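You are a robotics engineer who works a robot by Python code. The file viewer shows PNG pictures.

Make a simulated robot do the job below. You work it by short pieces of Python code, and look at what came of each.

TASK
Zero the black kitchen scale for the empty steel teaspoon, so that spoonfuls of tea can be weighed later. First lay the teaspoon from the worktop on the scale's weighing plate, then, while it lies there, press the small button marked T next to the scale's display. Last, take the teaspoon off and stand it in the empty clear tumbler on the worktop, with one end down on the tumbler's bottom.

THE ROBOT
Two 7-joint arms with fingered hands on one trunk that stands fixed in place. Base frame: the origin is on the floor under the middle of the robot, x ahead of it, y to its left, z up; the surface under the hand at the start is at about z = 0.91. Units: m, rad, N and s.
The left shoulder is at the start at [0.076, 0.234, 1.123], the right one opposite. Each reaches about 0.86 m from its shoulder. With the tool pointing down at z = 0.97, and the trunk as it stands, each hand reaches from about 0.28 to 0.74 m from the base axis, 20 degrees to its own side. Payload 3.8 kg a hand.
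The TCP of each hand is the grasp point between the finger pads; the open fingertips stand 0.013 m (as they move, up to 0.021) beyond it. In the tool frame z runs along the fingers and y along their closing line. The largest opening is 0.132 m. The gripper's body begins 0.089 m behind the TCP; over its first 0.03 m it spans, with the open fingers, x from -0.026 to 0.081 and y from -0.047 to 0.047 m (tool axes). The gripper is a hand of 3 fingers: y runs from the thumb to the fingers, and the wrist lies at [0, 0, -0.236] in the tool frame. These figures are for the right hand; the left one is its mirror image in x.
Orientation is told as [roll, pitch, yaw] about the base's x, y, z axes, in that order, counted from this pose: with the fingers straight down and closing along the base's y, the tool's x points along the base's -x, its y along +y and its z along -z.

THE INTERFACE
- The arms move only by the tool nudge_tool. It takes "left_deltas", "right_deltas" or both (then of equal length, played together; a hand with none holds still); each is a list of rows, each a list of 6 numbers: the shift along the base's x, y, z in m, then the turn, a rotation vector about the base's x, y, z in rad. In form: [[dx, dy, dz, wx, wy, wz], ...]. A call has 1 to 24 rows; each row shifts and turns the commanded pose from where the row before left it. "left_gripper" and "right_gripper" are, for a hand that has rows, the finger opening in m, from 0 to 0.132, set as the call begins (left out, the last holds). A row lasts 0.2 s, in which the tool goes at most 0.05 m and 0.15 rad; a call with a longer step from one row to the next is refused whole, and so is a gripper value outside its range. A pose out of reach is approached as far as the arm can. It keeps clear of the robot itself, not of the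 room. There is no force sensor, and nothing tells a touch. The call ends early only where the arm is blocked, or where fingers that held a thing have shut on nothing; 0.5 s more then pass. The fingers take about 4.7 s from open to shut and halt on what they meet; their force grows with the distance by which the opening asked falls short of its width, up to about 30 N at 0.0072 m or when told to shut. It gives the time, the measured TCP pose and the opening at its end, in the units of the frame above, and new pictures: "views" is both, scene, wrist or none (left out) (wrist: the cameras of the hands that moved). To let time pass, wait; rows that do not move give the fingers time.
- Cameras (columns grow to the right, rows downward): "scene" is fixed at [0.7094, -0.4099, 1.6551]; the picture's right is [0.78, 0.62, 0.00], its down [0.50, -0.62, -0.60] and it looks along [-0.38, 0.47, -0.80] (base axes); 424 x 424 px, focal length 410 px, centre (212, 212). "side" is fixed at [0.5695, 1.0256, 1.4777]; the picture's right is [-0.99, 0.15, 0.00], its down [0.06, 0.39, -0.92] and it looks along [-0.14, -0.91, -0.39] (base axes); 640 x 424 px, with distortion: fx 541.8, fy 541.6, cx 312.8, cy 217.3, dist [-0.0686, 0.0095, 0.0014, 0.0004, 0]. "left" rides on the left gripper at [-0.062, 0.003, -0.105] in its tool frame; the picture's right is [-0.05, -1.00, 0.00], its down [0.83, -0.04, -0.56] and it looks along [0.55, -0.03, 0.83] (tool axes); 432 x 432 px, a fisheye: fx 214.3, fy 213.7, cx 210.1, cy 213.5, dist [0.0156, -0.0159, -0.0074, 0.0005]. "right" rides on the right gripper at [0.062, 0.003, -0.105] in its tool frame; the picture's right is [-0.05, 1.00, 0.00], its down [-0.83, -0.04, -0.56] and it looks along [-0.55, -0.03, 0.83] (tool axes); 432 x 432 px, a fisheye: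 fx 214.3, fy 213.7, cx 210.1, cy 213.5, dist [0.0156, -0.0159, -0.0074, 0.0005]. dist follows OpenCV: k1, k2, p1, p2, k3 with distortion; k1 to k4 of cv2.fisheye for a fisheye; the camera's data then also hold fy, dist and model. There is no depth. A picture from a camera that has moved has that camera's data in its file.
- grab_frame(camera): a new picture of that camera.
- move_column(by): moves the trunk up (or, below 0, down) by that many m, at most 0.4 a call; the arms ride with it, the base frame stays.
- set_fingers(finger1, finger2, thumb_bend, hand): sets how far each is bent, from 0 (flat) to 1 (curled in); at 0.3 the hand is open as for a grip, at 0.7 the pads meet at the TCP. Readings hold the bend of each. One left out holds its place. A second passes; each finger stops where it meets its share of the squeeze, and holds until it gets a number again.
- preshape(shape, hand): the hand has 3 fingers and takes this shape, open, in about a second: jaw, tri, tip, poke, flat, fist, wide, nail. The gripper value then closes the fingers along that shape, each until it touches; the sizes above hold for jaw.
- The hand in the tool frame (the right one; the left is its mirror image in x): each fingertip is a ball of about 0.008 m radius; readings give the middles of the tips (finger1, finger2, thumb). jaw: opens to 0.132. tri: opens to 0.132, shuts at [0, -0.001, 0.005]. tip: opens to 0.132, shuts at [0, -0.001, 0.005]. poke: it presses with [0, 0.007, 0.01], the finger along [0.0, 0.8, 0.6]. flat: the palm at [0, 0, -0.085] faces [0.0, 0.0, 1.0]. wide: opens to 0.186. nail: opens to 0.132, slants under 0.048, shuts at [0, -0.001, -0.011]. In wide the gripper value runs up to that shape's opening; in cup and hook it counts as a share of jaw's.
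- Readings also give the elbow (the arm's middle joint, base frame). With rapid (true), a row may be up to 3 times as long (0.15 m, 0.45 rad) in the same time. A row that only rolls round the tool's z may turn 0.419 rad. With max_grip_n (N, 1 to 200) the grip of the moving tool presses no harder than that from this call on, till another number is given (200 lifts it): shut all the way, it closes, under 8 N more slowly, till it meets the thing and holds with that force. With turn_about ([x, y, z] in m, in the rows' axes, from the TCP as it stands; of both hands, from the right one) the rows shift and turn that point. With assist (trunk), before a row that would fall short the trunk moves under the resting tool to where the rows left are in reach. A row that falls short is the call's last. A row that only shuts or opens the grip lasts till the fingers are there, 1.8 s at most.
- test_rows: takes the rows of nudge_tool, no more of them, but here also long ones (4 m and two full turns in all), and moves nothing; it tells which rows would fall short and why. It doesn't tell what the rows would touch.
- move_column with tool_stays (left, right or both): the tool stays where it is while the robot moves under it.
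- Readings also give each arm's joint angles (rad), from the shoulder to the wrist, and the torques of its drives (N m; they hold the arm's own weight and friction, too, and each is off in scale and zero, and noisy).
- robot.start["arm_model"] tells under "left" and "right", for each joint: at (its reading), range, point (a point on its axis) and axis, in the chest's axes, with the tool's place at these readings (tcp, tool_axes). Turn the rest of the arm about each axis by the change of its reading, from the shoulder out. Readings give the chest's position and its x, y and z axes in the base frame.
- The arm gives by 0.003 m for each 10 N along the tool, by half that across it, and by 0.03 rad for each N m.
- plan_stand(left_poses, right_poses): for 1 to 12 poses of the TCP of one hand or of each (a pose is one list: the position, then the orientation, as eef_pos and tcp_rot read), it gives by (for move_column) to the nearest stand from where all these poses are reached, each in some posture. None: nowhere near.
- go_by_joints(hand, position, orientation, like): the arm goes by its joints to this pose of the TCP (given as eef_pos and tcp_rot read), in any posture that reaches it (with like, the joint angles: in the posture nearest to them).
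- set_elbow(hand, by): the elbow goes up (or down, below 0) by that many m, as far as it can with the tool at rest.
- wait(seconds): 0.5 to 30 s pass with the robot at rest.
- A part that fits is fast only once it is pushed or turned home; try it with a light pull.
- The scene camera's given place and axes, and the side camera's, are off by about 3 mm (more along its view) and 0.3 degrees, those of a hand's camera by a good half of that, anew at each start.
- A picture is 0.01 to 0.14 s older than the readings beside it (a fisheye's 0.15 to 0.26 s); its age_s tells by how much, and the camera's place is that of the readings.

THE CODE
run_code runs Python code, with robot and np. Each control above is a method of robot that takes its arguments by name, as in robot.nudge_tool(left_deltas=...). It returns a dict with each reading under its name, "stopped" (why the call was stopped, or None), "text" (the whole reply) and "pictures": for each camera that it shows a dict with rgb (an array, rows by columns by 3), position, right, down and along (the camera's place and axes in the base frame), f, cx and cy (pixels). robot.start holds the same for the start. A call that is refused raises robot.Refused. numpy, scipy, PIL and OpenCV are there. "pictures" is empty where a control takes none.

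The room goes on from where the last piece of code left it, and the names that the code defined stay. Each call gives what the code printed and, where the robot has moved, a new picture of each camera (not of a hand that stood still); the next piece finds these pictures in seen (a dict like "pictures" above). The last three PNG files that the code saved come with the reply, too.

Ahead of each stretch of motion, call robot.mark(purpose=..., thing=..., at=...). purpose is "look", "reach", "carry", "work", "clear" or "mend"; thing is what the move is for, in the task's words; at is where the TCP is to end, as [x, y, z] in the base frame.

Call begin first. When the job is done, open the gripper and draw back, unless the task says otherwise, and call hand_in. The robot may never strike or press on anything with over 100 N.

Request:
begin()

```text
The code runs in /workdir/runs/start0.
time_s: 0.0
left_eef_pos: [0.4196, 0.1313, 1.0995]
left_tcp_rot: [0.0, -0.001, 0.0]
left_gripper_width: 0.132
left_shape: jaw
left_bend: [0.3, 0.3, 0.3]
left_fingertips: [[-0.0124, 0.0737, 0.0046], [0.0119, 0.0738, 0.0045], [0.0, -0.0751, 0.0045]]
left_joint angles: [2.108, 1.098, -0.997, 1.868, -1.14, 1.908, -0.206]
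left_joint torques: [8.09, 1.18, 3.33, -2.3, -0.05, 0.09, -0.09]
left_elbow: [0.3378, 0.3952, 1.2254]
right_eef_pos: [0.4588, -0.2005, 1.1006]
right_tcp_rot: [0.001, 0.0, -0.001]
right_gripper_width: 0.1319
right_shape: jaw
right_bend: [0.3, 0.3, 0.3]
right_fingertips: [[0.0126, 0.0737, 0.0051], [-0.0123, 0.0736, 0.0052], [0.0001, -0.0751, 0.0046]]
right_joint angles: [1.976, 1.192, -0.888, 1.765, 1.904, -2.005, -0.433]
right_joint torques: [13.18, 4.49, 3.76, -0.93, 0.05, -0.08, 0.01]
right_elbow: [0.3233, -0.4315, 1.2009]
trunk travel left (down, up): [-0.409, 0.073]
chest position: [0.0305, 0.0004, 1.1101]
chest axes: [[0.9234, 0.0, -0.3837], [0.0, 1.0, 0.0], [0.3837, 0.0, 0.9234]]
at 0 s; pictures: scene, right, left, side
```

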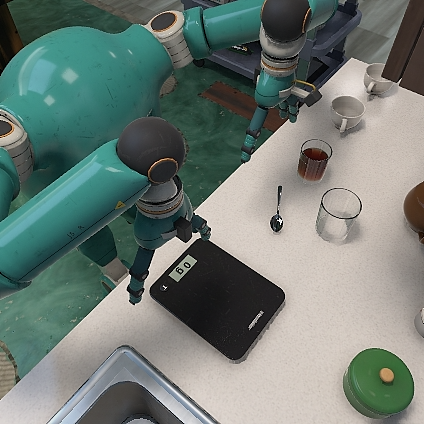

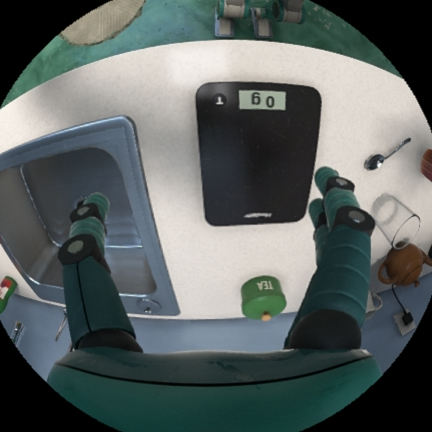

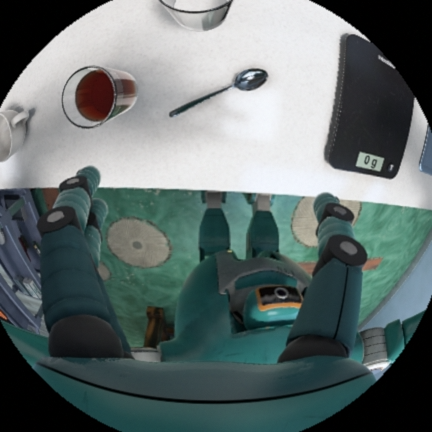

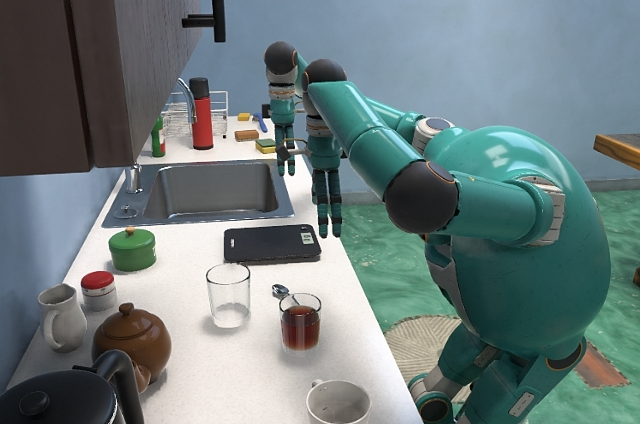

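```python
import cv2, os
from PIL import Image
print(robot.start.keys())
P = robot.start['pictures']
for k,v in P.items():
    print(k, {a:(b if a!='rgb' else b.shape) for a,b in v.items()})
print(robot.start['arm_model'])
def save(img, name, box=None, s=3):
    a = img['rgb'] if isinstance(img, dict) else img
    a=np.asarray(a).astype(np.uint8)
    if box: a = a[box[1]:box[3], box[0]:box[2]]
    a = cv2.resize(a, None, fx=s, fy=s, interpolation=cv2.INTER_CUBIC)
    Image.fromarray(a).save(name)
save(P['scene'],'a.png',(130,120,400,380),4)
save(P['left'],'b.png',(40,0,432,200),3)
save(P['side'],'c.png',(180,200,360,380),5)
```

```text
dict_keys(['stopped', 'text', 'time_s', 'left_eef_pos', 'left_tcp_rot', 'left_gripper_width', 'left_shape', 'left_bend', 'left_fingertips', 'left_joint angles', 'left_joint torques', 'left_elbow', 'right_eef_pos', 'right_tcp_rot', 'right_gripper_width', 'right_shape', 'right_bend', 'right_fingertips', 'right_joint angles', 'right_joint torques', 'right_elbow', 'trunk travel left (down, up)', 'chest position', 'chest axes', 'pictures', 'arm_model'])
scene {'position': array([ 0.7094, -0.4099,  1.6551]), 'right': array([0.7826, 0.6225, 0.    ]), 'down': array([ 0.4964, -0.624 , -0.6035]), 'along': array([-0.3757,  0.4723, -0.7974]), 'f': 409.8, 'cx': 212.0, 'cy': 212.0, 'age_s': 0.095, 'rgb': (424, 424, 3)}
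right {'position': array([ 0.3959, -0.1973,  1.2053]), 'right': array([5.340e-02, 9.986e-01, 5.000e-04]), 'down': array([ 0.8307, -0.0446,  0.5548]), 'along': array([ 0.5541, -0.0292, -0.8319]), 'f': 214.3, 'cx': 210.1, 'cy': 213.5, 'fy': 213.7, 'dist': array([ 0.0156, -0.0159, -0.0074,  0.0005]), 'model': 'fisheye', 'age_s': 0.241, 'rgb': (432, 432, 3)}
left {'position': array([0.4809, 0.1341, 1.2063]), 'right': array([ 0.0524, -0.9986, -0.0018]), 'down': array([-0.8306, -0.0446,  0.5552]), 'along': array([-0.5544, -0.0276, -0.8318]), 'f': 214.3, 'cx': 210.1, 'cy': 213.5, 'fy': 213.7, 'dist': array([ 0.0156, -0.0159, -0.0074,  0.0005]), 'model': 'fisheye', 'age_s': 0.189, 'rgb': (432, 432, 3)}
side {'position': array([0.5695, 1.0256, 1.4777]), 'right': array([-0.9889,  0.1487,  0.    ]), 'down': array([ 0.0584,  0.3884, -0.9196]), 'along': array([-0.1368, -0.9094, -0.3928]), 'f': 541.8, 'cx': 312.8, 'cy': 217.3, 'fy': 541.6, 'dist': array([-0.0686,  0.0095,  0.0014,  0.0004,  0.    ]), 'model': 'radial', 'age_s': 0.067, 'rgb': (424, 640, 3)}
{'left': {'at': [2.10783, 1.09746, -0.99658, 1.86803, -1.13953, 1.9073, -0.2063], 'range': [[-1.15192, 2.96706], [-0.40143, 2.56563], [-2.56563, 2.56563], [0.03491, 2.51327], [-2.86234, 2.86234], [-2.00713, 2.00713], [-3.00197, 3.00197]], 'point': [[0.02, 0.1739, 0.0], [0.0375, 0.2338, 0.0295], [0.0956, 0.2897, 0.0829], [0.2381, 0.3968, 0.2245], [0.2621, 0.3183, 0.2812], [0.2726, 0.1314, 0.3579], [0.2937, 0.1314, 0.3072]], 'axis': [[0.0, -0.9553, -0.2955], [-0.5117, -0.2539, 0.8208], [-0.6002, -0.578, -0.5529], [0.7636, -0.2081, -0.6113], [-0.052, 0.9237, -0.3795], [0.9039, 0.2051, 0.3754], [-0.3837, 0.0004, 0.9235]], 'slides': [False, False, False, False, False, False, False], 'tcp': [0.3633, 0.1313, 0.1397], 'tool_axes': [[-0.9235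, -0.0003, -0.3837], [-0.0001, 1.0, -0.0005], [0.3837, -0.0004, -0.9235]]}, 'right': {'at': [1.97659, 1.19189, -0.8889, 1.76418, 1.90398, -2.00538, -0.43214], 'range': [[-1.15192, 2.96706], [-0.40143, 2.56563], [-2.56563, 2.56563], [0.03491, 2.51327], [-2.86234, 2.86234], [-2.00713, 2.00713], [-3.00197, 3.00197]], 'point': [[0.02, -0.1739, 0.0], [0.0387, -0.2345, 0.0272], [0.0946, -0.2993, 0.0723], [0.2338, -0.4297, 0.1965], [0.2704, -0.3667, 0.2647], [0.3088, -0.2002, 0.373], [0.3299, -0.2002, 0.3222]], 'axis': [[0.0, -0.9553, 0.2955], [0.3947, -0.2715, -0.8778], [0.577, -0.6703, 0.4667], [-0.7571, -0.2245, 0.6135], [0.1899, 0.823, 0.5354], [0.8383, -0.4198, 0.3479], [0.3836, 0.0006, -0.9235]], 'slides': [False, False, False, False, False, False, False], 'tcp': [0.3995, -0.2001, 0.1547], 'tool_axes': [[-0.9235, 0.0011, -0.3836], [0.0007, 1.0, 0.001], [0.3836, 0.0006, -0.9235]]}}
at 0 s; pictures: a.png, b.png, c.png
```

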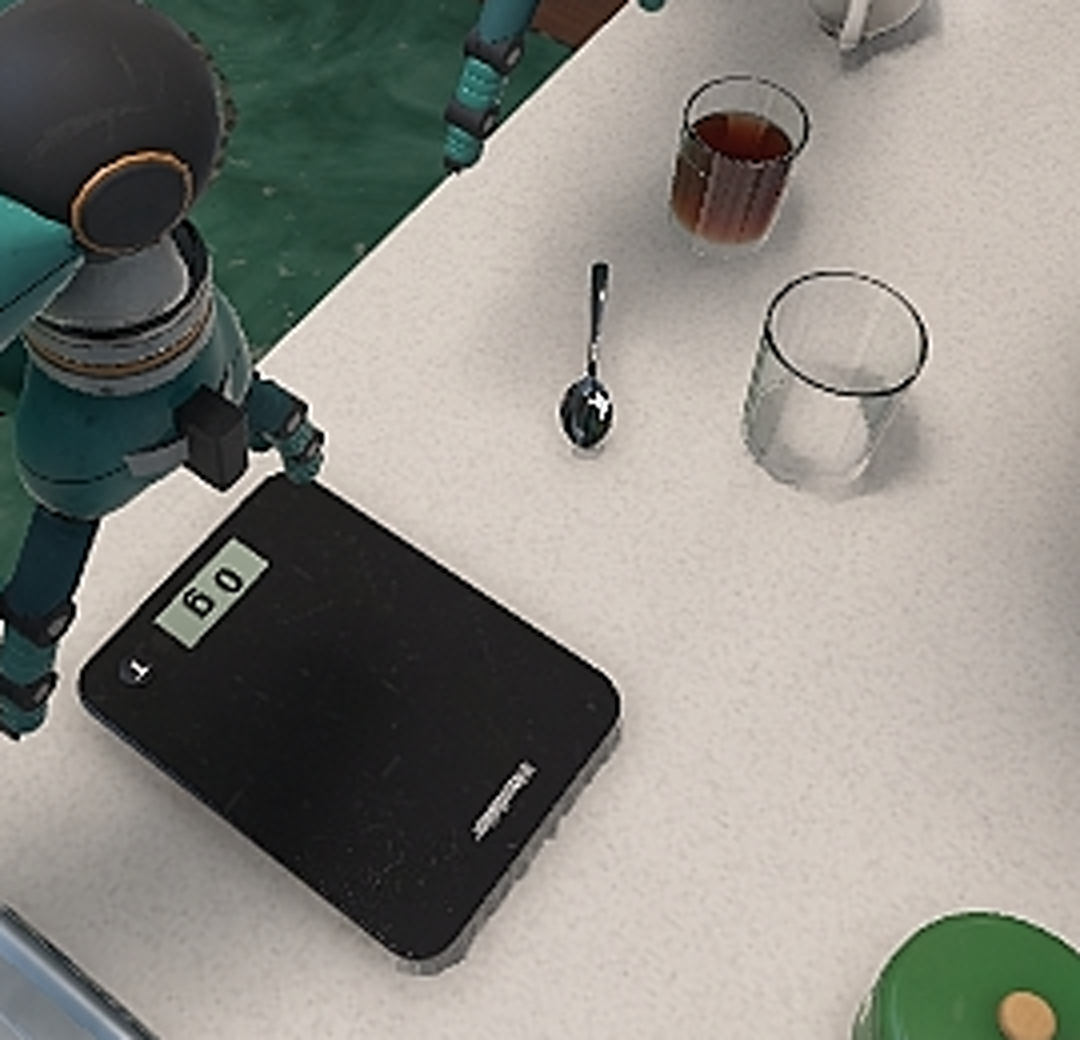

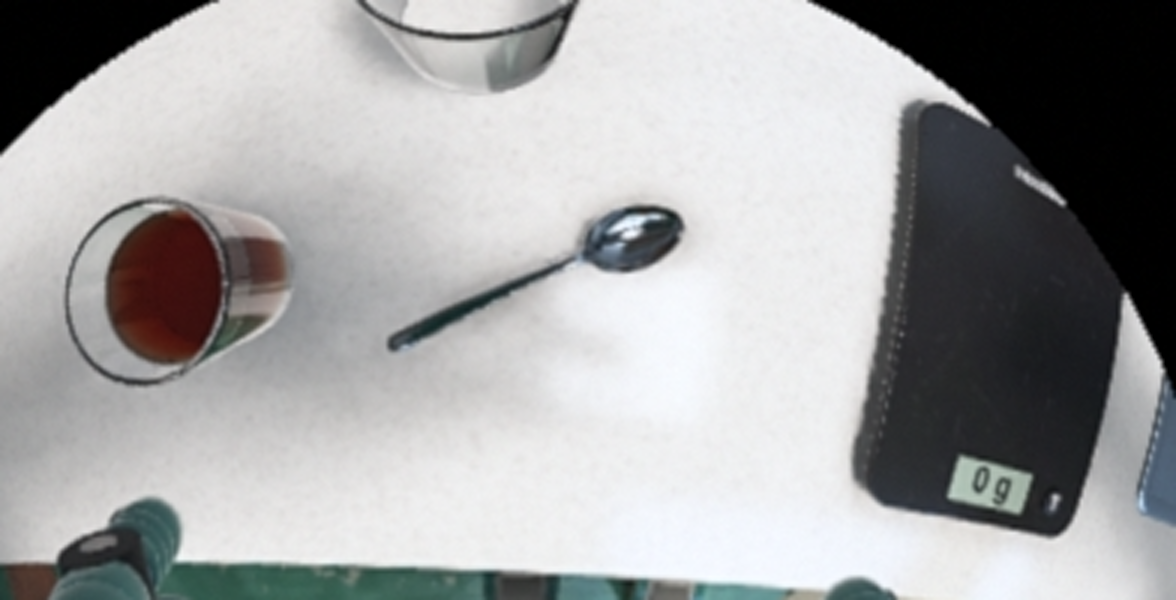

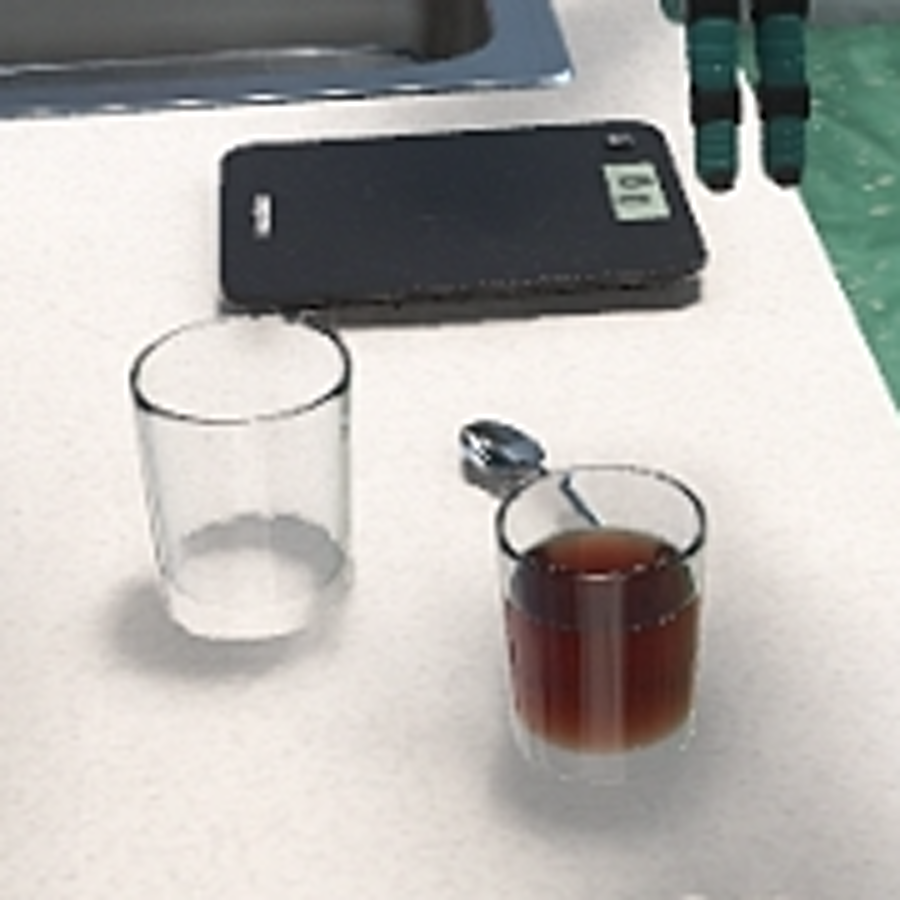

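```python
np.set_printoptions(precision=4, suppress=True)
def Kof(c): return np.array([[c['f'],0,c['cx']],[0,c.get('fy',c['f']),c['cy']],[0,0,1.]])
def Rof(c): return np.array([c['right'],c['down'],c['along']],float).T
def ray(c,uv):
    uv=np.array(uv,float).reshape(1,1,2); K=Kof(c)
    if c.get('model')=='fisheye':
        n=cv2.fisheye.undistortPoints(uv,K,np.array(c['dist'],float))[0,0]
    elif 'dist' in c:
        n=cv2.undistortPoints(uv,K,np.array(c['dist'],float))[0,0]
    else: n=np.array([(uv[0,0,0]-c['cx'])/c['f'],(uv[0,0,1]-c['cy'])/c['f']])
    d=Rof(c)@np.array([n[0],n[1],1]); return np.array(c['position'],float), d/np.linalg.norm(d)
def onz(c,uv,z):
    o,d=ray(c,uv); return o+d*(z-o[2])/d[2]
def proj(c,p):
    p=np.array(p,float).reshape(-1,3); q=(p-np.array(c['position']))@Rof(c); K=Kof(c)
    if c.get('model')=='fisheye':
        r=cv2.fisheye.projectPoints(q.reshape(-1,1,3),np.zeros(3),np.zeros(3),K,np.array(c['dist'],float))[0]
    else:
        r=cv2.projectPoints(q.reshape(-1,1,3),np.zeros(3),np.zeros(3),K,np.array(c.get('dist',np.zeros(5)),float))[0]
    return r.reshape(-1,2).squeeze()
def tri(*obs):
    A=np.zeros((3,3));b=np.zeros(3);rs=[]
    for c,uv in obs:
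        o,d=ray(c,uv);M=np.eye(3)-np.outer(d,d);A+=M;b+=M@o;rs.append((o,M))
    p=np.linalg.solve(A,b); return p,[round(float(np.linalg.norm(M@(p-o))),4) for o,M in rs]
def crop(box,s): return lambda u,v:(box[0]+(u+.5)/s-.5, box[1]+(v+.5)/s-.5)
A=crop((130,120),4);B=crop((40,0),3);C=crop((180,200),5)
sc,le,si,ri=P['scene'],P['left'],P['side'],P['right']
print('handle end',tri((sc,A(600,264)),(le,B(389,346)),(ri,(410,139))))
print('bowl tip',tri((sc,A(586,450)),(le,B(684,222)),(si,C(462,430))))
print('neck',tri((sc,A(592,375)),(le,B(583,256))))
print('button',tri((sc,A(135,670)),(le,B(1053,501)),(si,C(620,139)),(ri,(219.5,100))))
for n,a,b,c in [('d1',(235,537),(958,455),(669,216)),('d2',(269,563),(948,500),(615,220))]:
    pass
save(ri,'a.png',(180,60,340,240),6)
save(ri,'b.png',(340,120,432,270),7)
save(le,'c.png',(150,50,290,135),8)
```

```text
handle end (array([0.4403, 0.1879, 0.9113]), [0.0051, 0.0011, 0.0044])
bowl tip (array([0.5076, 0.0662, 0.9204]), [0.0026, 0.0031, 0.0029])
neck (array([0.4852, 0.1057, 0.9322]), [0.0008, 0.0008])
button (array([ 0.4113, -0.1851,  0.931 ]), [0.003, 0.002, 0.0019, 0.0019])
at 0 s; pictures: a.png, b.png, c.png
```

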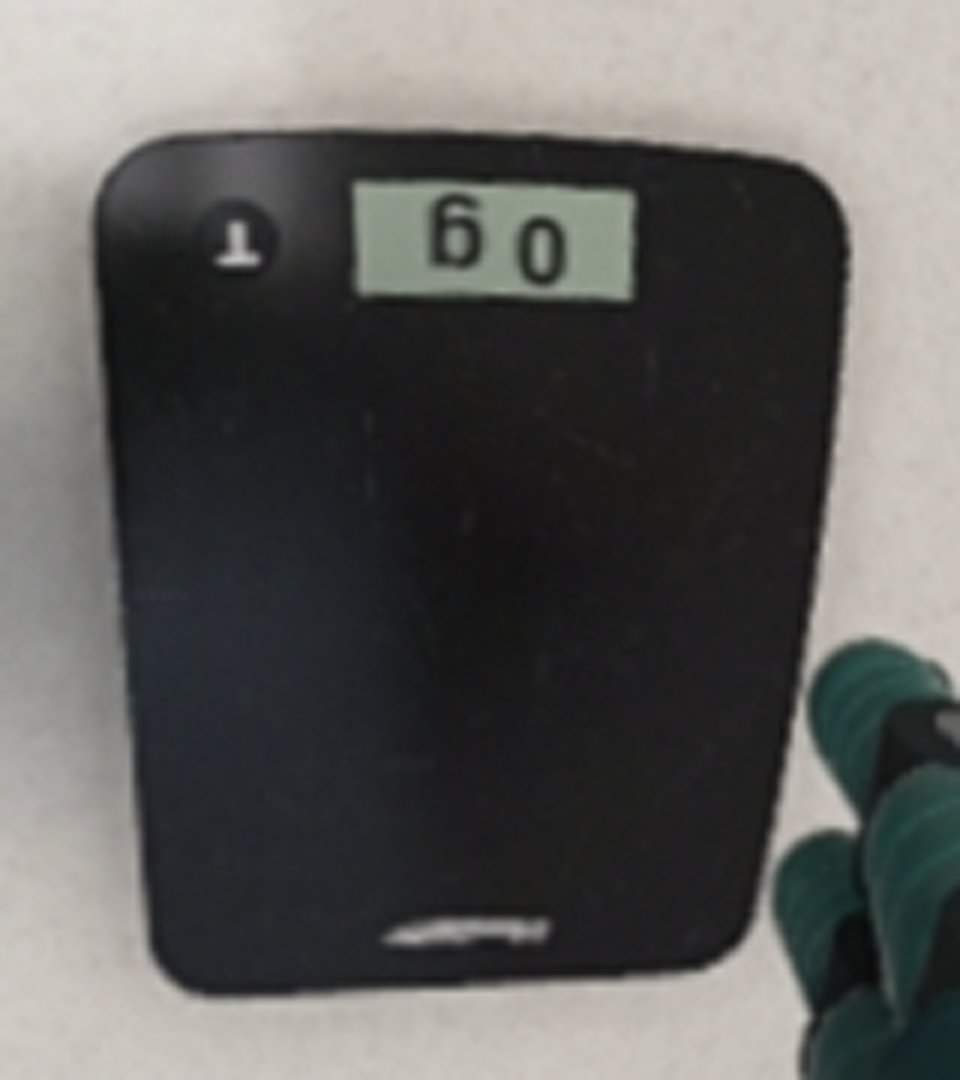

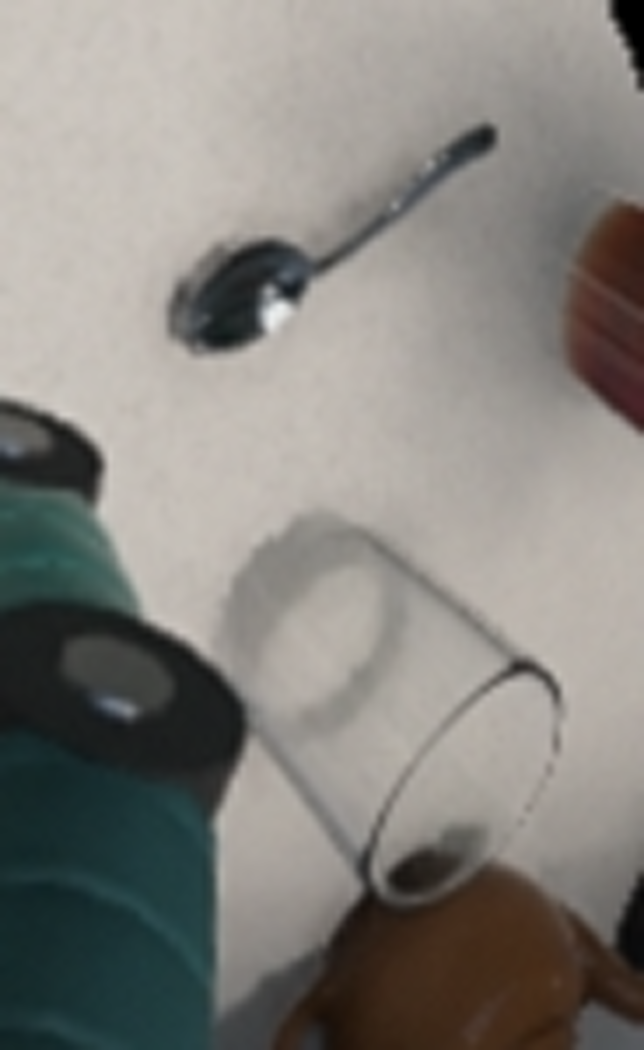

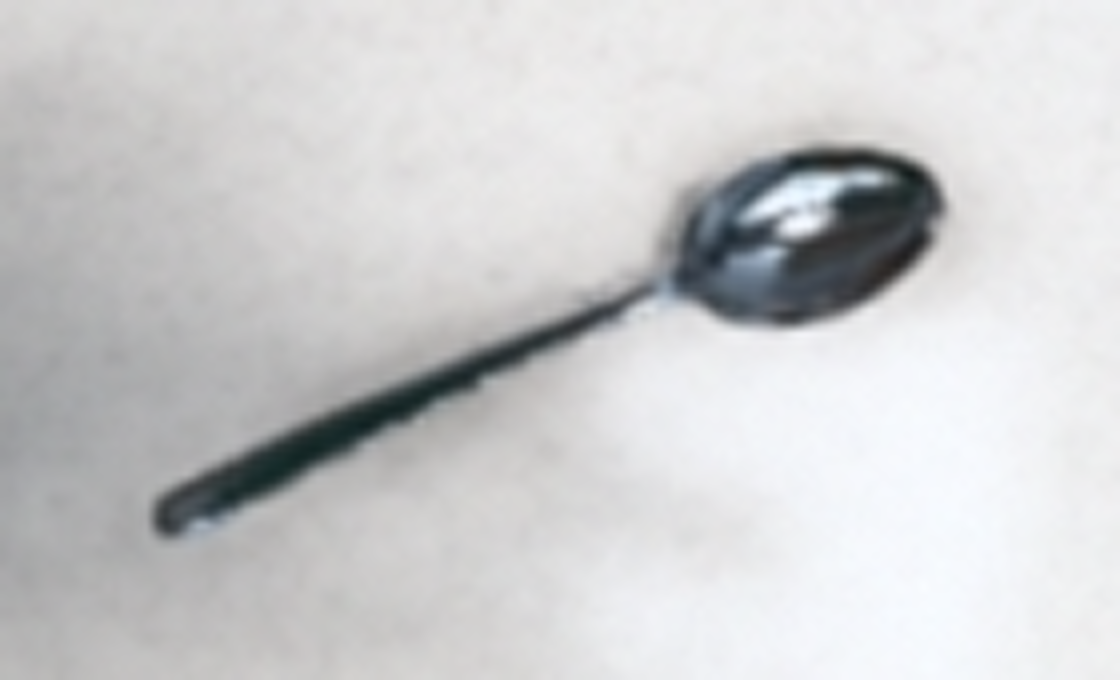

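```python
from scipy.optimize import least_squares
D=crop((180,60),6);E=crop((340,120),7);F=crop((150,50),8)
# display corners
for n,a,b,c,d in [('near-left',(234,537),(958,455),(669,216),(636,188)),('far-left',(269,563),(948,500),(615,221),(633,301)),('far-right',(190,649),(1022,517),(604,165),(356,293)),('near-right',(154,621),(1033,473),(655,162),(354,181))]:
    print(n,tri((sc,A(*a)),(le,B(*b)),(si,C(*c)),(ri,D(*d))), tri((le,B(*b)),(ri,D(*d))))
print('btn',tri((le,B(1053,501)),(ri,D(239,242))), onz(ri,D(239,242),0.931))
for uv in [(110,145),(835,180),(740,960),(165,990)]: print('corner',onz(ri,D(*uv),0.93))
def fitrim(obs,x0):
    def f(x):
        r=[]
        th=np.linspace(0,2*np.pi,720)
        pts=np.c_[x[0]+x[3]*np.cos(th),x[1]+x[3]*np.sin(th),np.full_like(th,x[2])]
        for c,uvs in obs:
            pp=proj(c,pts)
            for uv in uvs:
                r.append(cv2.pointPolygonTest(pp.astype(np.float32),(float(uv[0]),float(uv[1])),True))
        return r
    s=least_squares(f,x0,diff_step=1e-3,x_scale=0.01); return s.x,np.round(s.fun,1)
print(fitrim([(sc,[A(*p) for p in [(765,325),(835,272),(926,345),(860,394),(790,370),(900,295)]]),
 (si,[C(*p) for p in [(133,385),(240,421),(349,365),(250,314),(160,411),(320,400)]]),
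 (le,[B(*p) for p in [(360,3),(460,37),(540,22),(400,27)]]),
 (ri,[E(*p) for p in [(525,663),(367,870),(420,752),(560,715),(410,908)]])],[0.58,0.15,1.0,0.04]))
print(fitrim([(sc,[A(*p) for p in [(684,112),(740,76),(808,125),(755,163)]]),
 (si,[C(*p) for p in [(498,522),(600,465),(705,515),(600,576)]]),
 (le,[B(*p) for p in [(67,300),(150,199),(229,280),(140,384)]])],[0.45,0.26,1.0,0.035]))
print('tumbler base', onz(le,B(478,93),0.91), onz(si,C(255,640),0.91), onz(sc,A(815,492),0.91))
for z in (0.912,0.92,0.925):
    print(z,[onz(le,F(*p),z) for p in [(157,521),(420,395),(670,283),(810,235),(942,195)]])
print(tri((le,F(157,521)),(ri,E(494,130))),tri((le,F(675,281)),(ri,E(315,268))),tri((le,F(942,195)),(ri,E(186,338))))
```

```text
near-left (array([ 0.4051, -0.0997,  0.9289]), [0.0087, 0.0194, 0.0064, 0.0064]) (array([ 0.4113, -0.1027,  0.9237]), [0.0123, 0.0123])
far-left (array([ 0.4175, -0.0985,  0.9303]), [0.0038, 0.0174, 0.0077, 0.0079]) (array([ 0.4124, -0.1004,  0.9353]), [0.0121, 0.0121])
far-right (array([ 0.4167, -0.1595,  0.9308]), [0.0049, 0.0172, 0.0059, 0.008]) (array([ 0.4119, -0.1601,  0.9374]), [0.0119, 0.0119])
near-right (array([ 0.4052, -0.1607,  0.9295]), [0.008, 0.0207, 0.0089, 0.0056]) (array([ 0.4125, -0.1643,  0.9249]), [0.0127, 0.0127])
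btn (array([ 0.4127, -0.1867,  0.9302]), [0.0003, 0.0003]) [ 0.4124 -0.1867  0.931 ]
corner [ 0.3903 -0.2116  0.93  ]
corner [ 0.3922 -0.055   0.93  ]
corner [ 0.5999 -0.052   0.93  ]
corner [ 0.6004 -0.2129  0.93  ]
(array([0.5949, 0.1538, 1.002 , 0.039 ]), array([-0.7, -2.5, -0.6,  2.3,  1.1, -2.4,  0.5, -0.2, -0.7, -0.3, -0.2,
       -0.6,  1.1,  0.8, -0.1,  1.1, -2.1, -2. , -1.9,  1.7,  0.6]))
(array([0.4772, 0.2626, 0.9958, 0.0346]), array([-0.8, -2.5, -0.3,  2.3,  0.7,  0.7, -0.4, -0.5,  0.7, -0.6, -1. ,
        1.4]))
tumbler base [0.5613 0.1529 0.91  ] [0.5947 0.1921 0.91  ] [0.6149 0.1296 0.91  ]
0.912 [array([0.442 , 0.1877, 0.912 ]), array([0.4645, 0.1443, 0.912 ]), array([0.4864, 0.1049, 0.912 ]), array([0.4972, 0.0827, 0.912 ]), array([0.5075, 0.0614, 0.912 ])]
0.92 [array([0.443 , 0.1863, 0.92  ]), array([0.465, 0.144, 0.92 ]), array([0.4862, 0.1057, 0.92  ]), array([0.4968, 0.0841, 0.92  ]), array([0.5068, 0.0634, 0.92  ])]
0.925 [array([0.4437, 0.1854, 0.925 ]), array([0.4652, 0.1438, 0.925 ]), array([0.4861, 0.1062, 0.925 ]), array([0.4965, 0.085 , 0.925 ]), array([0.5063, 0.0647, 0.925 ])]
(array([0.4409, 0.189 , 0.9052]), [0.0002, 0.0002]) (array([0.4863, 0.1048, 0.9182]), [0.0003, 0.0003]) (array([0.5073, 0.0629, 0.9185]), [0.0004, 0.0004])
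at 0 s; pictures: none, as the robot has not moved
```

```python
from scipy.spatial.transform import Rotation as Rot, Slerp
R0=np.diag([-1.,1,-1])
def rpy(r,p,y): return Rot.from_euler('xyz',[r,p,y],degrees=True)
def pose(res,h): return np.array(res[h+'_eef_pos'],float), Rot.from_euler('xyz',res[h+'_tcp_rot'])
def longrows(ps):
    return [list(map(float,np.r_[np.array(b[0])-np.array(a[0]),(b[1]*a[1].inv()).as_rotvec()])) for a,b in zip(ps[:-1],ps[1:])]
cur=robot.start
ps=[pose(cur,'left'),([0.47,0.135,0.98],rpy(0,0,117.6)),([0.47,0.135,0.908],rpy(0,0,117.6)),([0.47,0.135,0.98],rpy(0,0,117.6)),
 ([0.52,-0.125,0.98],rpy(0,0,45)),([0.52,-0.125,0.93],rpy(0,0,45)),([0.54,-0.10,0.99],rpy(0,0,45)),([0.54,-0.10,0.93],rpy(0,0,45)),([0.54,-0.10,1.0],rpy(0,0,45)),
 ([0.63,0.154,1.14],rpy(0,-70,0)),([0.62,0.154,1.02],rpy(0,-65,0))]
print(robot.test_rows(left_deltas=longrows(ps))['text'])
ps=[pose(cur,'right'),([0.412,-0.194,0.98],rpy(0,0,0)),([0.412,-0.194,0.94],rpy(0,0,0))]
print(robot.test_rows(right_deltas=longrows(ps))['text'])
ps=[pose(cur,'right'),([0.412,-0.194,0.98],rpy(-30,0,0)),([0.412,-0.194,0.94],rpy(-30,0,0))]
print(robot.test_rows(right_deltas=longrows(ps))['text'])
save(sc,'a.png',(220,40,340,180),7)
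save(si,'b.png',(250,80,370,250),6)
```

```text
every row is in reach
left fingertips at the last pose, as now bent (base frame): [[0.629, 0.228, 1.029], [0.619, 0.228, 1.008], [0.623, 0.079, 1.019]]
every row is in reach
right fingertips at the last pose, as now bent (base frame): [[0.4, -0.12, 0.935], [0.424, -0.12, 0.935], [0.412, -0.269, 0.936]]
every row is in reach
right fingertips at the last pose, as now bent (base frame): [[0.4, -0.132, 0.898], [0.424, -0.132, 0.898], [0.412, -0.26, 0.974]]
at 0 s; pictures: scene, side, a.png, b.png
```

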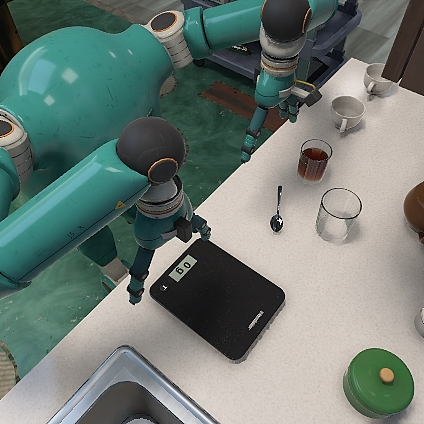

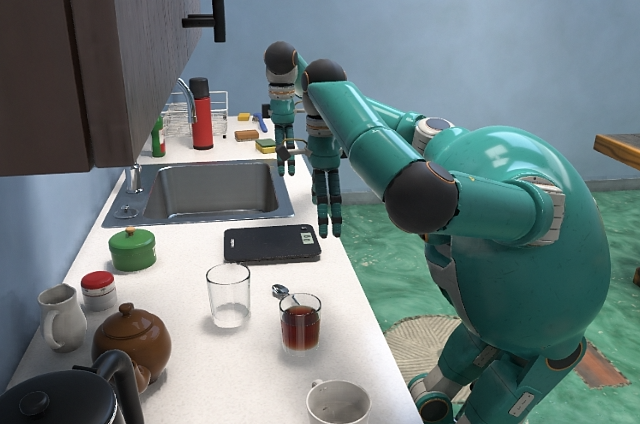

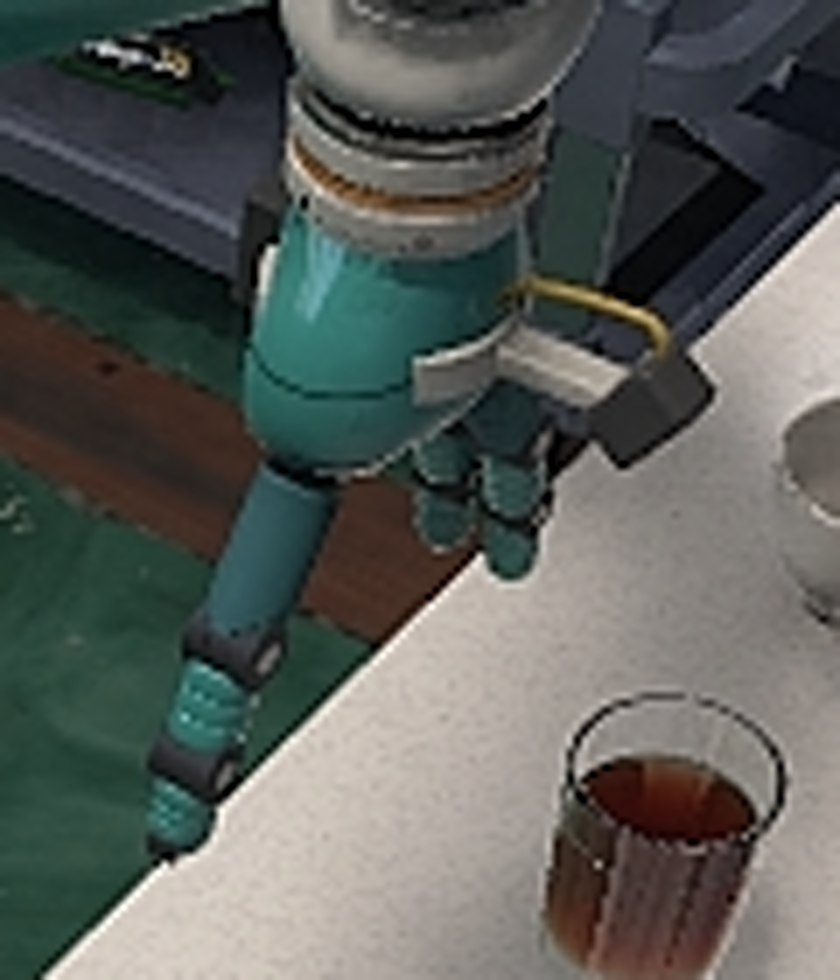

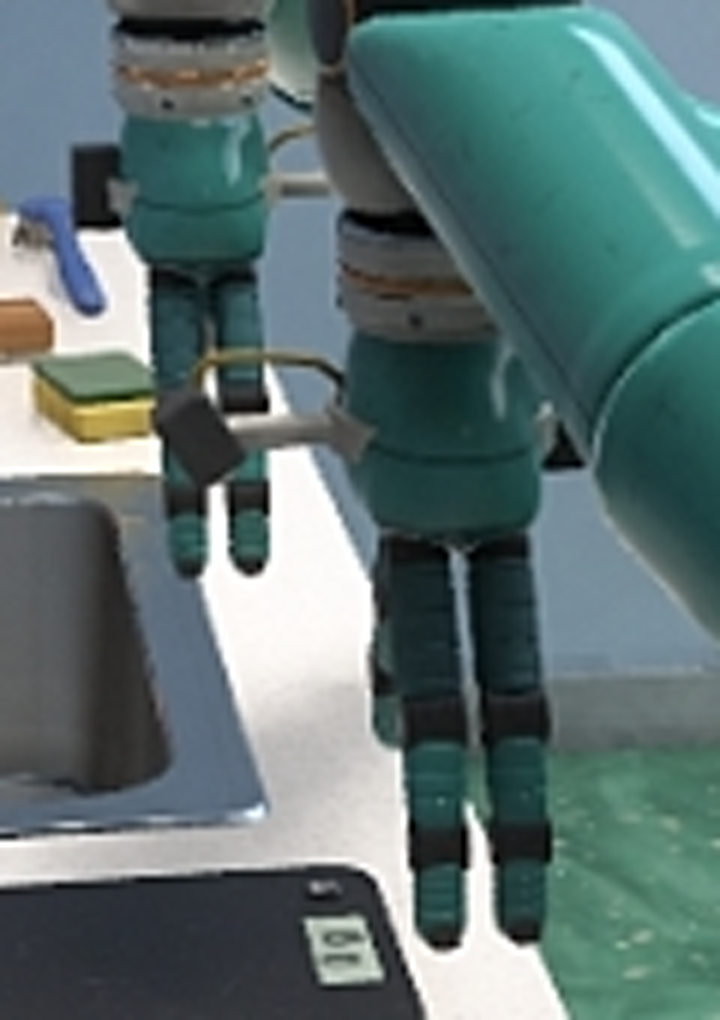

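```python
def show(r,h):
    print('t',r['time_s'],'stopped',r['stopped'])
    for k in ('eef_pos','tcp_rot','gripper_width','bend','fingertips','joint angles','joint torques','elbow'): print(' ',k,r[h+'_'+k])
def ease(n):
    t=np.linspace(0,1,n+1); v=np.minimum(1,np.minimum((t[:-1]+t[1:])/2,1-(t[:-1]+t[1:])/2)/0.2+0.1); s=np.r_[0,np.cumsum(v)]; return s/s[-1]
def bez(pts,s):
    pts=[np.array(p,float) for p in pts]
    while len(pts)>1: pts=[a*(1-s)+b*s for a,b in zip(pts[:-1],pts[1:])]
    return pts[0]
def curve(p0,r0,ctrl,r1,n,ra=0.,rb=1.):
    sl=Slerp([0,1],Rot.concatenate([r0,r1]))
    return [(bez([p0]+ctrl,s),sl(float(np.clip((s-ra)/(rb-ra),0,1)))) for s in ease(n)]
def chk(rows):
    a=np.array(rows); print('rows',len(a),'max step',np.linalg.norm(a[:,:3],axis=1).max().round(4),np.linalg.norm(a[:,3:],axis=1).max().round(3))
Hend=np.array([0.4412,0.1885]); Btip=np.array([0.5072,0.063]); u=(Btip-Hend)/np.linalg.norm(Btip-Hend)
yaw=np.degrees(np.arctan2(-u[1],-u[0])); G=Hend+u*0.058; print(yaw,G)
robot.mark(purpose='reach',thing='steel teaspoon',at=[float(G[0]),float(G[1]),0.912])
cur=robot.preshape(shape='nail',hand='left'); show(cur,'left')
p,r=pose(cur,'left')
rows=longrows(curve(p,r,[[G[0],G[1],1.08],[G[0],G[1],0.975]],rpy(0,0,yaw),22,0,0.85)); chk(rows)
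cur=robot.nudge_tool(left_deltas=rows,left_gripper=0.022,views='both'); show(cur,'left'); P1=cur['pictures']
save(P1['left'],'a.png',None,2.5)
```

```text
117.73972116356533 [0.4682 0.1372]
t 0.9 stopped None
  eef_pos [0.4196, 0.1313, 1.0995]
  tcp_rot [0.0, -0.001, 0.0]
  gripper_width 0.132
  bend [0.3, 0.3, 0.3]
  fingertips [[-0.0124, 0.0737, 0.0046], [0.0119, 0.0738, 0.0045], [0.0, -0.0751, 0.0045]]
  joint angles [2.108, 1.098, -0.997, 1.868, -1.14, 1.908, -0.206]
  joint torques [7.83, 1.37, 3.41, -2.22, -0.08, 0.15, -0.11]
  elbow [0.3378, 0.3952, 1.2254]
rows 22 max step 0.0101 0.131
t 5.6 stopped None
  eef_pos [0.4668, 0.1367, 0.9759]
  tcp_rot [0.0, -0.001, 2.056]
  gripper_width 0.0215
  bend [0.69, 0.69, 0.53]
  fingertips [[-0.0119, 0.0198, -0.0115], [0.0122, 0.0194, -0.0114], [-0.0002, -0.0197, -0.012]]
  joint angles [2.133, 1.129, -1.459, 1.883, -1.271, 1.51, 1.686]
  joint torques [7.91, 1.22, 4.34, -1.84, -0.04, -0.01, -0.06]
  elbow [0.3355, 0.4039, 1.2221]
at 6 s; pictures: scene, left, side, a.png
```

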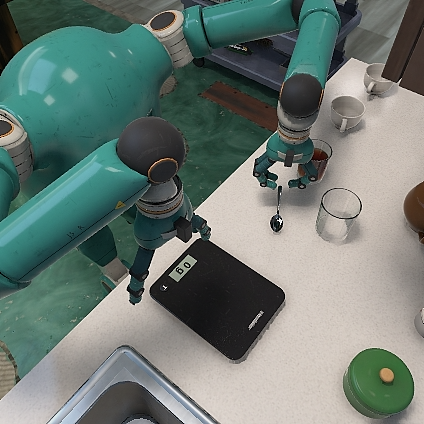

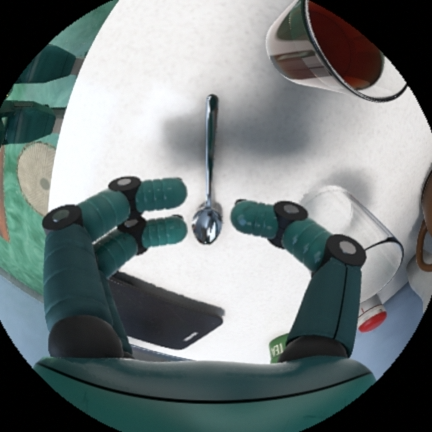

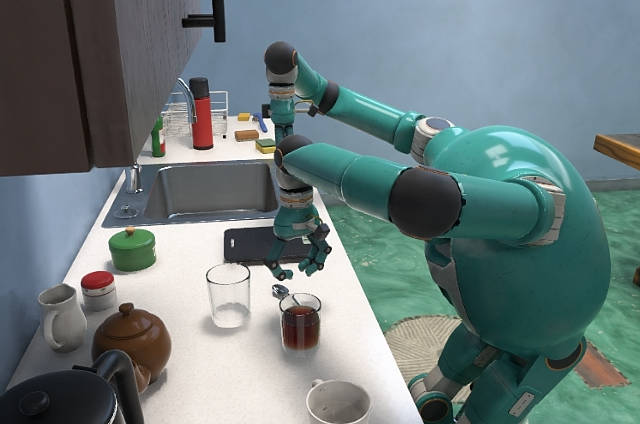

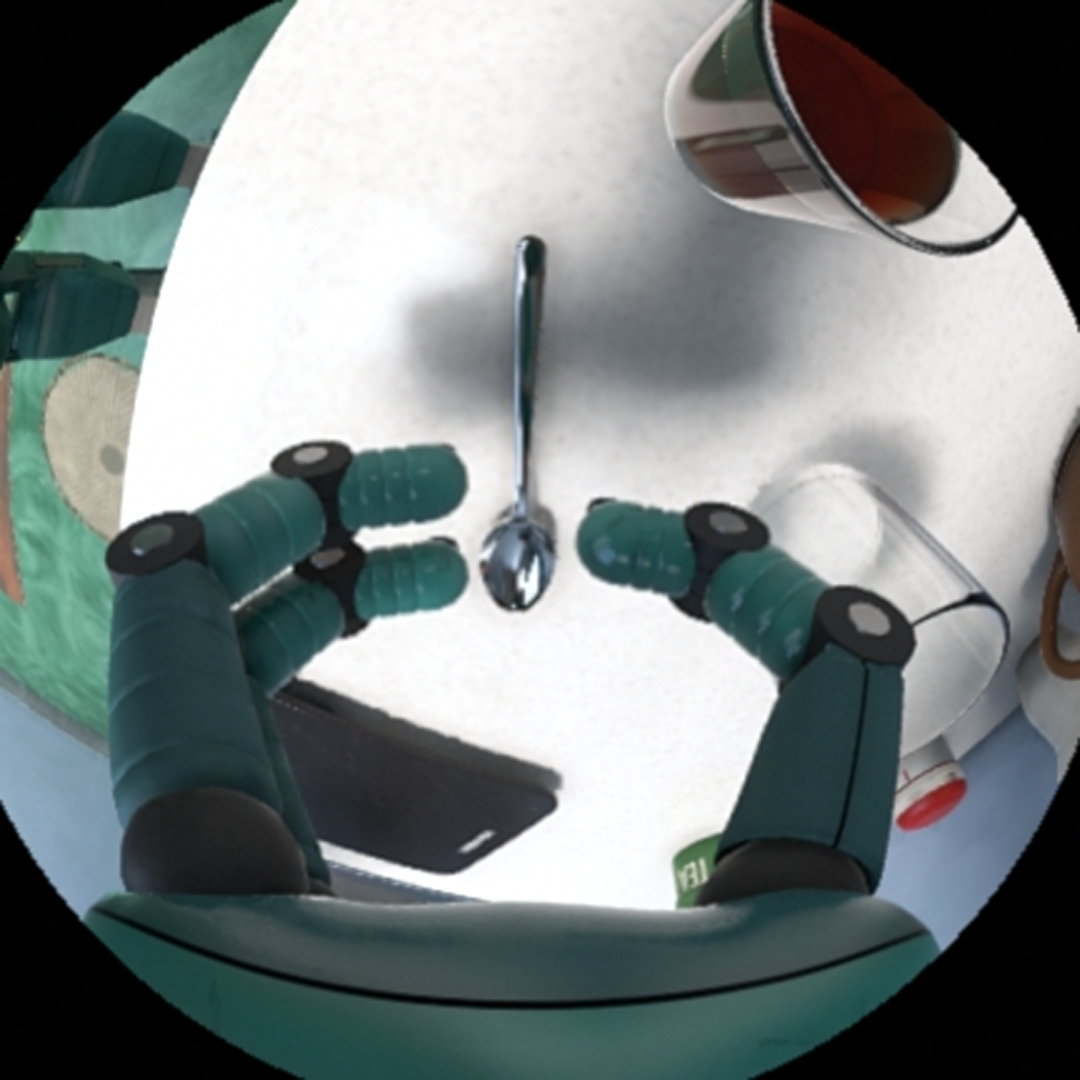

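```python
l1=robot.grab_frame(camera='left')['pictures']['left']
def toolpts(res,h,pts):
    p,r=pose(res,h); return p+(r.as_matrix()@R0@np.array(pts,float).reshape(-1,3).T).T
def draw(c,pts,name,box,s,col=(255,0,0)):
    a=np.asarray(c['rgb']).astype(np.uint8)[box[1]:box[3],box[0]:box[2]]
    a=cv2.resize(a,None,fx=s,fy=s,interpolation=cv2.INTER_CUBIC)
    for uv in np.atleast_2d(proj(c,pts)):
        cv2.circle(a,(int(round((uv[0]-box[0]+.5)*s-.5)),int(round((uv[1]-box[1]+.5)*s-.5))),2,col,-1)
    Image.fromarray(a).save(name)
pts=np.vstack([toolpts(cur,'left',cur['left_fingertips']),[[0.4409,0.189,0.9052],[0.4863,0.1048,0.9182],[0.5073,0.0629,0.9185]]])
draw(l1,pts,'a.png',(140,85,280,255),7)
save(P1['side'],'b.png',(250,210,350,310),9)
print(l1['position'])
```

```text
Traceback (most recent call last):
  File "code6", line 13, in <module>
    save(P1['side'],'b.png',(250,210,350,310),9)
         ~~^^^^^^^^
KeyError: 'side'
at 6 s; pictures: a.png
```

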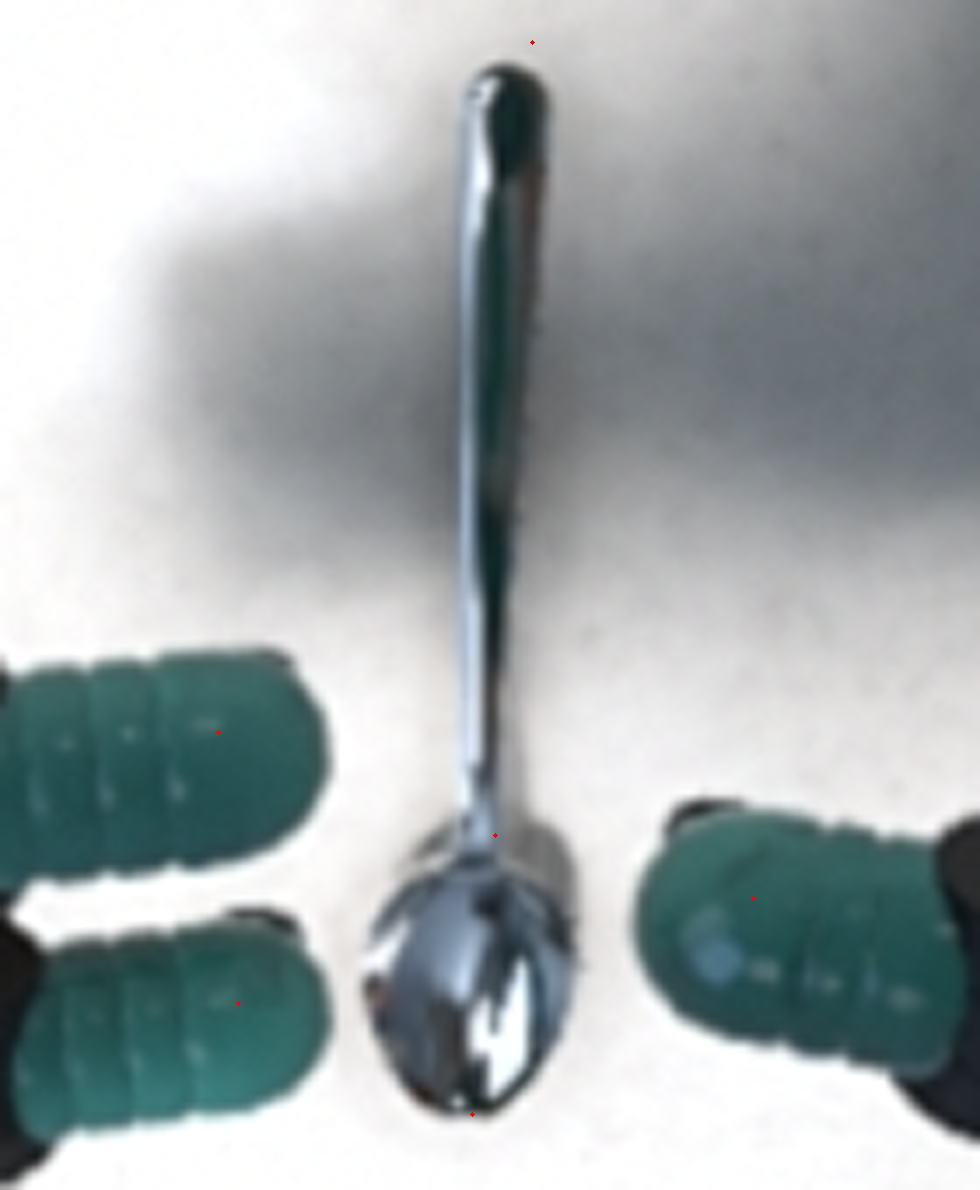

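```python
Gc=crop((140,85),7)
for n,a,b,c in [('end',(508,64),(157,521),(494,130)),('neck',(480,860),(675,281),(315,268)),('tip',(465,1117),(942,195),(186,338))]:
    print(n,tri((l1,Gc(*a)),(le,F(*b)),(ri,E(*c))),tri((l1,Gc(*a)),(le,F(*b))),tri((l1,Gc(*a)),(ri,E(*c))))
for a,b,z in [((463,130),(548,130),0.91),((461,300),(538,300),0.914),((460,450),(519,450),0.918),((461,600),(506,600),0.921),((462,750),(497,750),0.922),((364,980),(572,980),0.918)]:
    pa,pb=onz(l1,Gc(*a),z),onz(l1,Gc(*b),z); m=(pa+pb)/2
    p,r=pose(cur,'left')
    print(m,np.linalg.norm(pa-pb).round(4),'tool',(r.as_matrix()@R0).T@(m-p))
s1=robot.grab_frame(camera='side')['pictures']['side']
save(s1,'b.png',(250,210,350,310),9)
# counter edge height: from several cameras
def edge_pts(c,uvs,z): return np.array([onz(c,uv,z) for uv in uvs])
H=crop((0,0),2.5)
for z in (0.90,0.905,0.91,0.915):
    print(z,edge_pts(l1,[H(131,450),H(165,280),H(215,140)],z)[:,0],edge_pts(le,[B(300,564),B(600,570),B(1000,584)],z)[:,0],edge_pts(ri,[(200,40),(250,39.5)],z)[:,0],edge_pts(sc,[A(400,228),A(560,70)],z)[:,0])
```

```text
end (array([0.4406, 0.1869, 0.9072]), [0.0016, 0.0018, 0.0003]) (array([0.441 , 0.1865, 0.9138]), [0.0015, 0.0015]) (array([0.4401, 0.1854, 0.9081]), [0.0001, 0.0001])
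neck (array([0.4859, 0.1034, 0.9203]), [0.0014, 0.0017, 0.0007]) (array([0.4856, 0.1047, 0.9245]), [0.0012, 0.0012]) (array([0.4854, 0.1021, 0.9209]), [0.0003, 0.0003])
tip (array([0.507 , 0.0626, 0.9189]), [0.0005, 0.0006, 0.0005]) (array([0.5065, 0.0632, 0.92  ]), [0.0003, 0.0003]) (array([0.507 , 0.0622, 0.9191]), [0.0004, 0.0004])
[0.4435 0.1789 0.91  ] 0.0093 tool [-0.0481  0.0009  0.0659]
[0.4526 0.1624 0.914 ] 0.0085 tool [-0.0292  0.0006  0.0619]
[0.4601 0.1477 0.918 ] 0.0066 tool [-0.0128  0.0008  0.0579]
[0.4682 0.1326 0.921 ] 0.0051 tool [0.0043 0.0007 0.0549]
[0.4774 0.1161 0.922 ] 0.0042 tool [0.0233 0.0002 0.0539]
[0.4949 0.0832 0.918 ] 0.0281 tool [0.0605 0.0001 0.0578]
0.9 [0.3236 0.3225 0.3215] [0.3219 0.3256 0.3402] [0.326  0.3261] [0.3194 0.3178]
0.905 [0.3267 0.3257 0.3247] [0.3245 0.3282 0.3425] [0.3272 0.3273] [0.322  0.3204]
0.91 [0.3298 0.3288 0.3278] [0.3271 0.3307 0.3448] [0.3283 0.3284] [0.3246 0.323 ]
0.915 [0.3329 0.3319 0.331 ] [0.3297 0.3332 0.3471] [0.3295 0.3296] [0.3272 0.3256]
at 6 s; pictures: b.png
```

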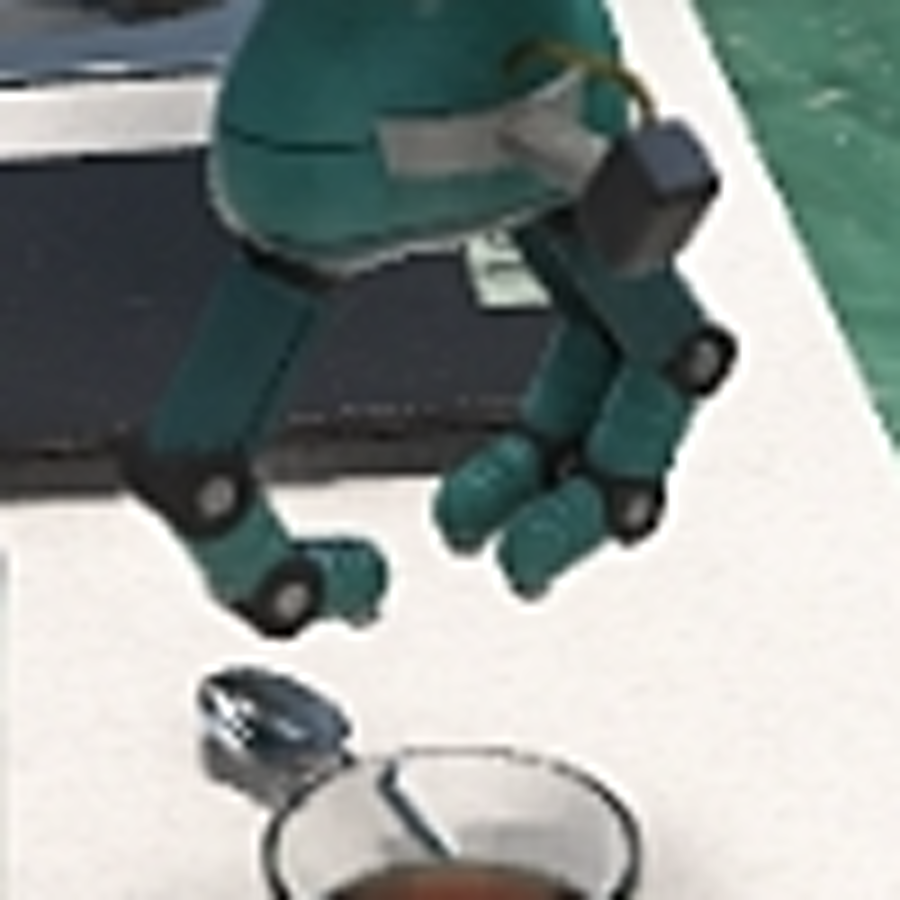

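```python
Hend=np.array([0.4402,0.1853]); Btip=np.array([0.5068,0.0624]); u=(Btip-Hend)/np.linalg.norm(Btip-Hend); nrm=np.array([-u[1],u[0],0]); print(np.linalg.norm(Btip-Hend), np.degrees(np.arctan2(-u[1],-u[0])))
def onplane(c,uv):
    o,d=ray(c,uv); t=((np.r_[Hend,0]-o)@nrm)/(d@nrm); p=o+t*d; return round(float((p[:2]-Hend)@u),4), round(float(p[2]),4)
g=np.asarray(ri['rgb']).astype(float).mean(2)
for x in range(385,411,1):
    yc=int(round(157.5-(x-385)*(157.5-138.5)/25)); ys=np.arange(yc-5,yc+6); col=g[ys,x]; bg=np.linspace(col[0],col[-1],len(ys)); w=np.clip(bg-col-12,0,None)
    print(x,onplane(ri,(x,(w*ys).sum()/w.sum())),end='; ')
print()
S=crop((250,210),9)
print([onplane(s1,S(*p)) for p in [(200,682),(348,755),(388,772),(410,808),(440,850)]])
```

```text
0.13978544273278246 118.45344050914849
385 (0.0934, 0.9208); 386 (0.0904, 0.9205); 387 (0.0875, 0.9204); 388 (0.0846, 0.9202); 389 (0.0809, 0.9193); 390 (0.0784, 0.9198); 391 (0.0738, 0.9179); 392 (0.0702, 0.9173); 393 (0.0663, 0.9164); 394 (0.0635, 0.9166); 395 (0.0598, 0.9159); 396 (0.0563, 0.9155); 397 (0.0529, 0.9152); 398 (0.0493, 0.9148); 399 (0.0442, 0.913); 400 (0.0413, 0.9133); 401 (0.0376, 0.9129); 402 (0.0314, 0.9103); 403 (0.0276, 0.9099); 404 (0.0229, 0.9088); 405 (0.0191, 0.9086); 406 (0.0154, 0.9084); 407 (0.0118, 0.9084); 408 (0.009, 0.9091); 409 (0.0057, 0.9094); 410 (0.0036, 0.9107); 
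[(0.1445, 0.9136), (0.0849, 0.9231), (0.0696, 0.9262), (0.0616, 0.9212), (0.0506, 0.9161)]
at 6 s; pictures: none, as the robot has not moved
```

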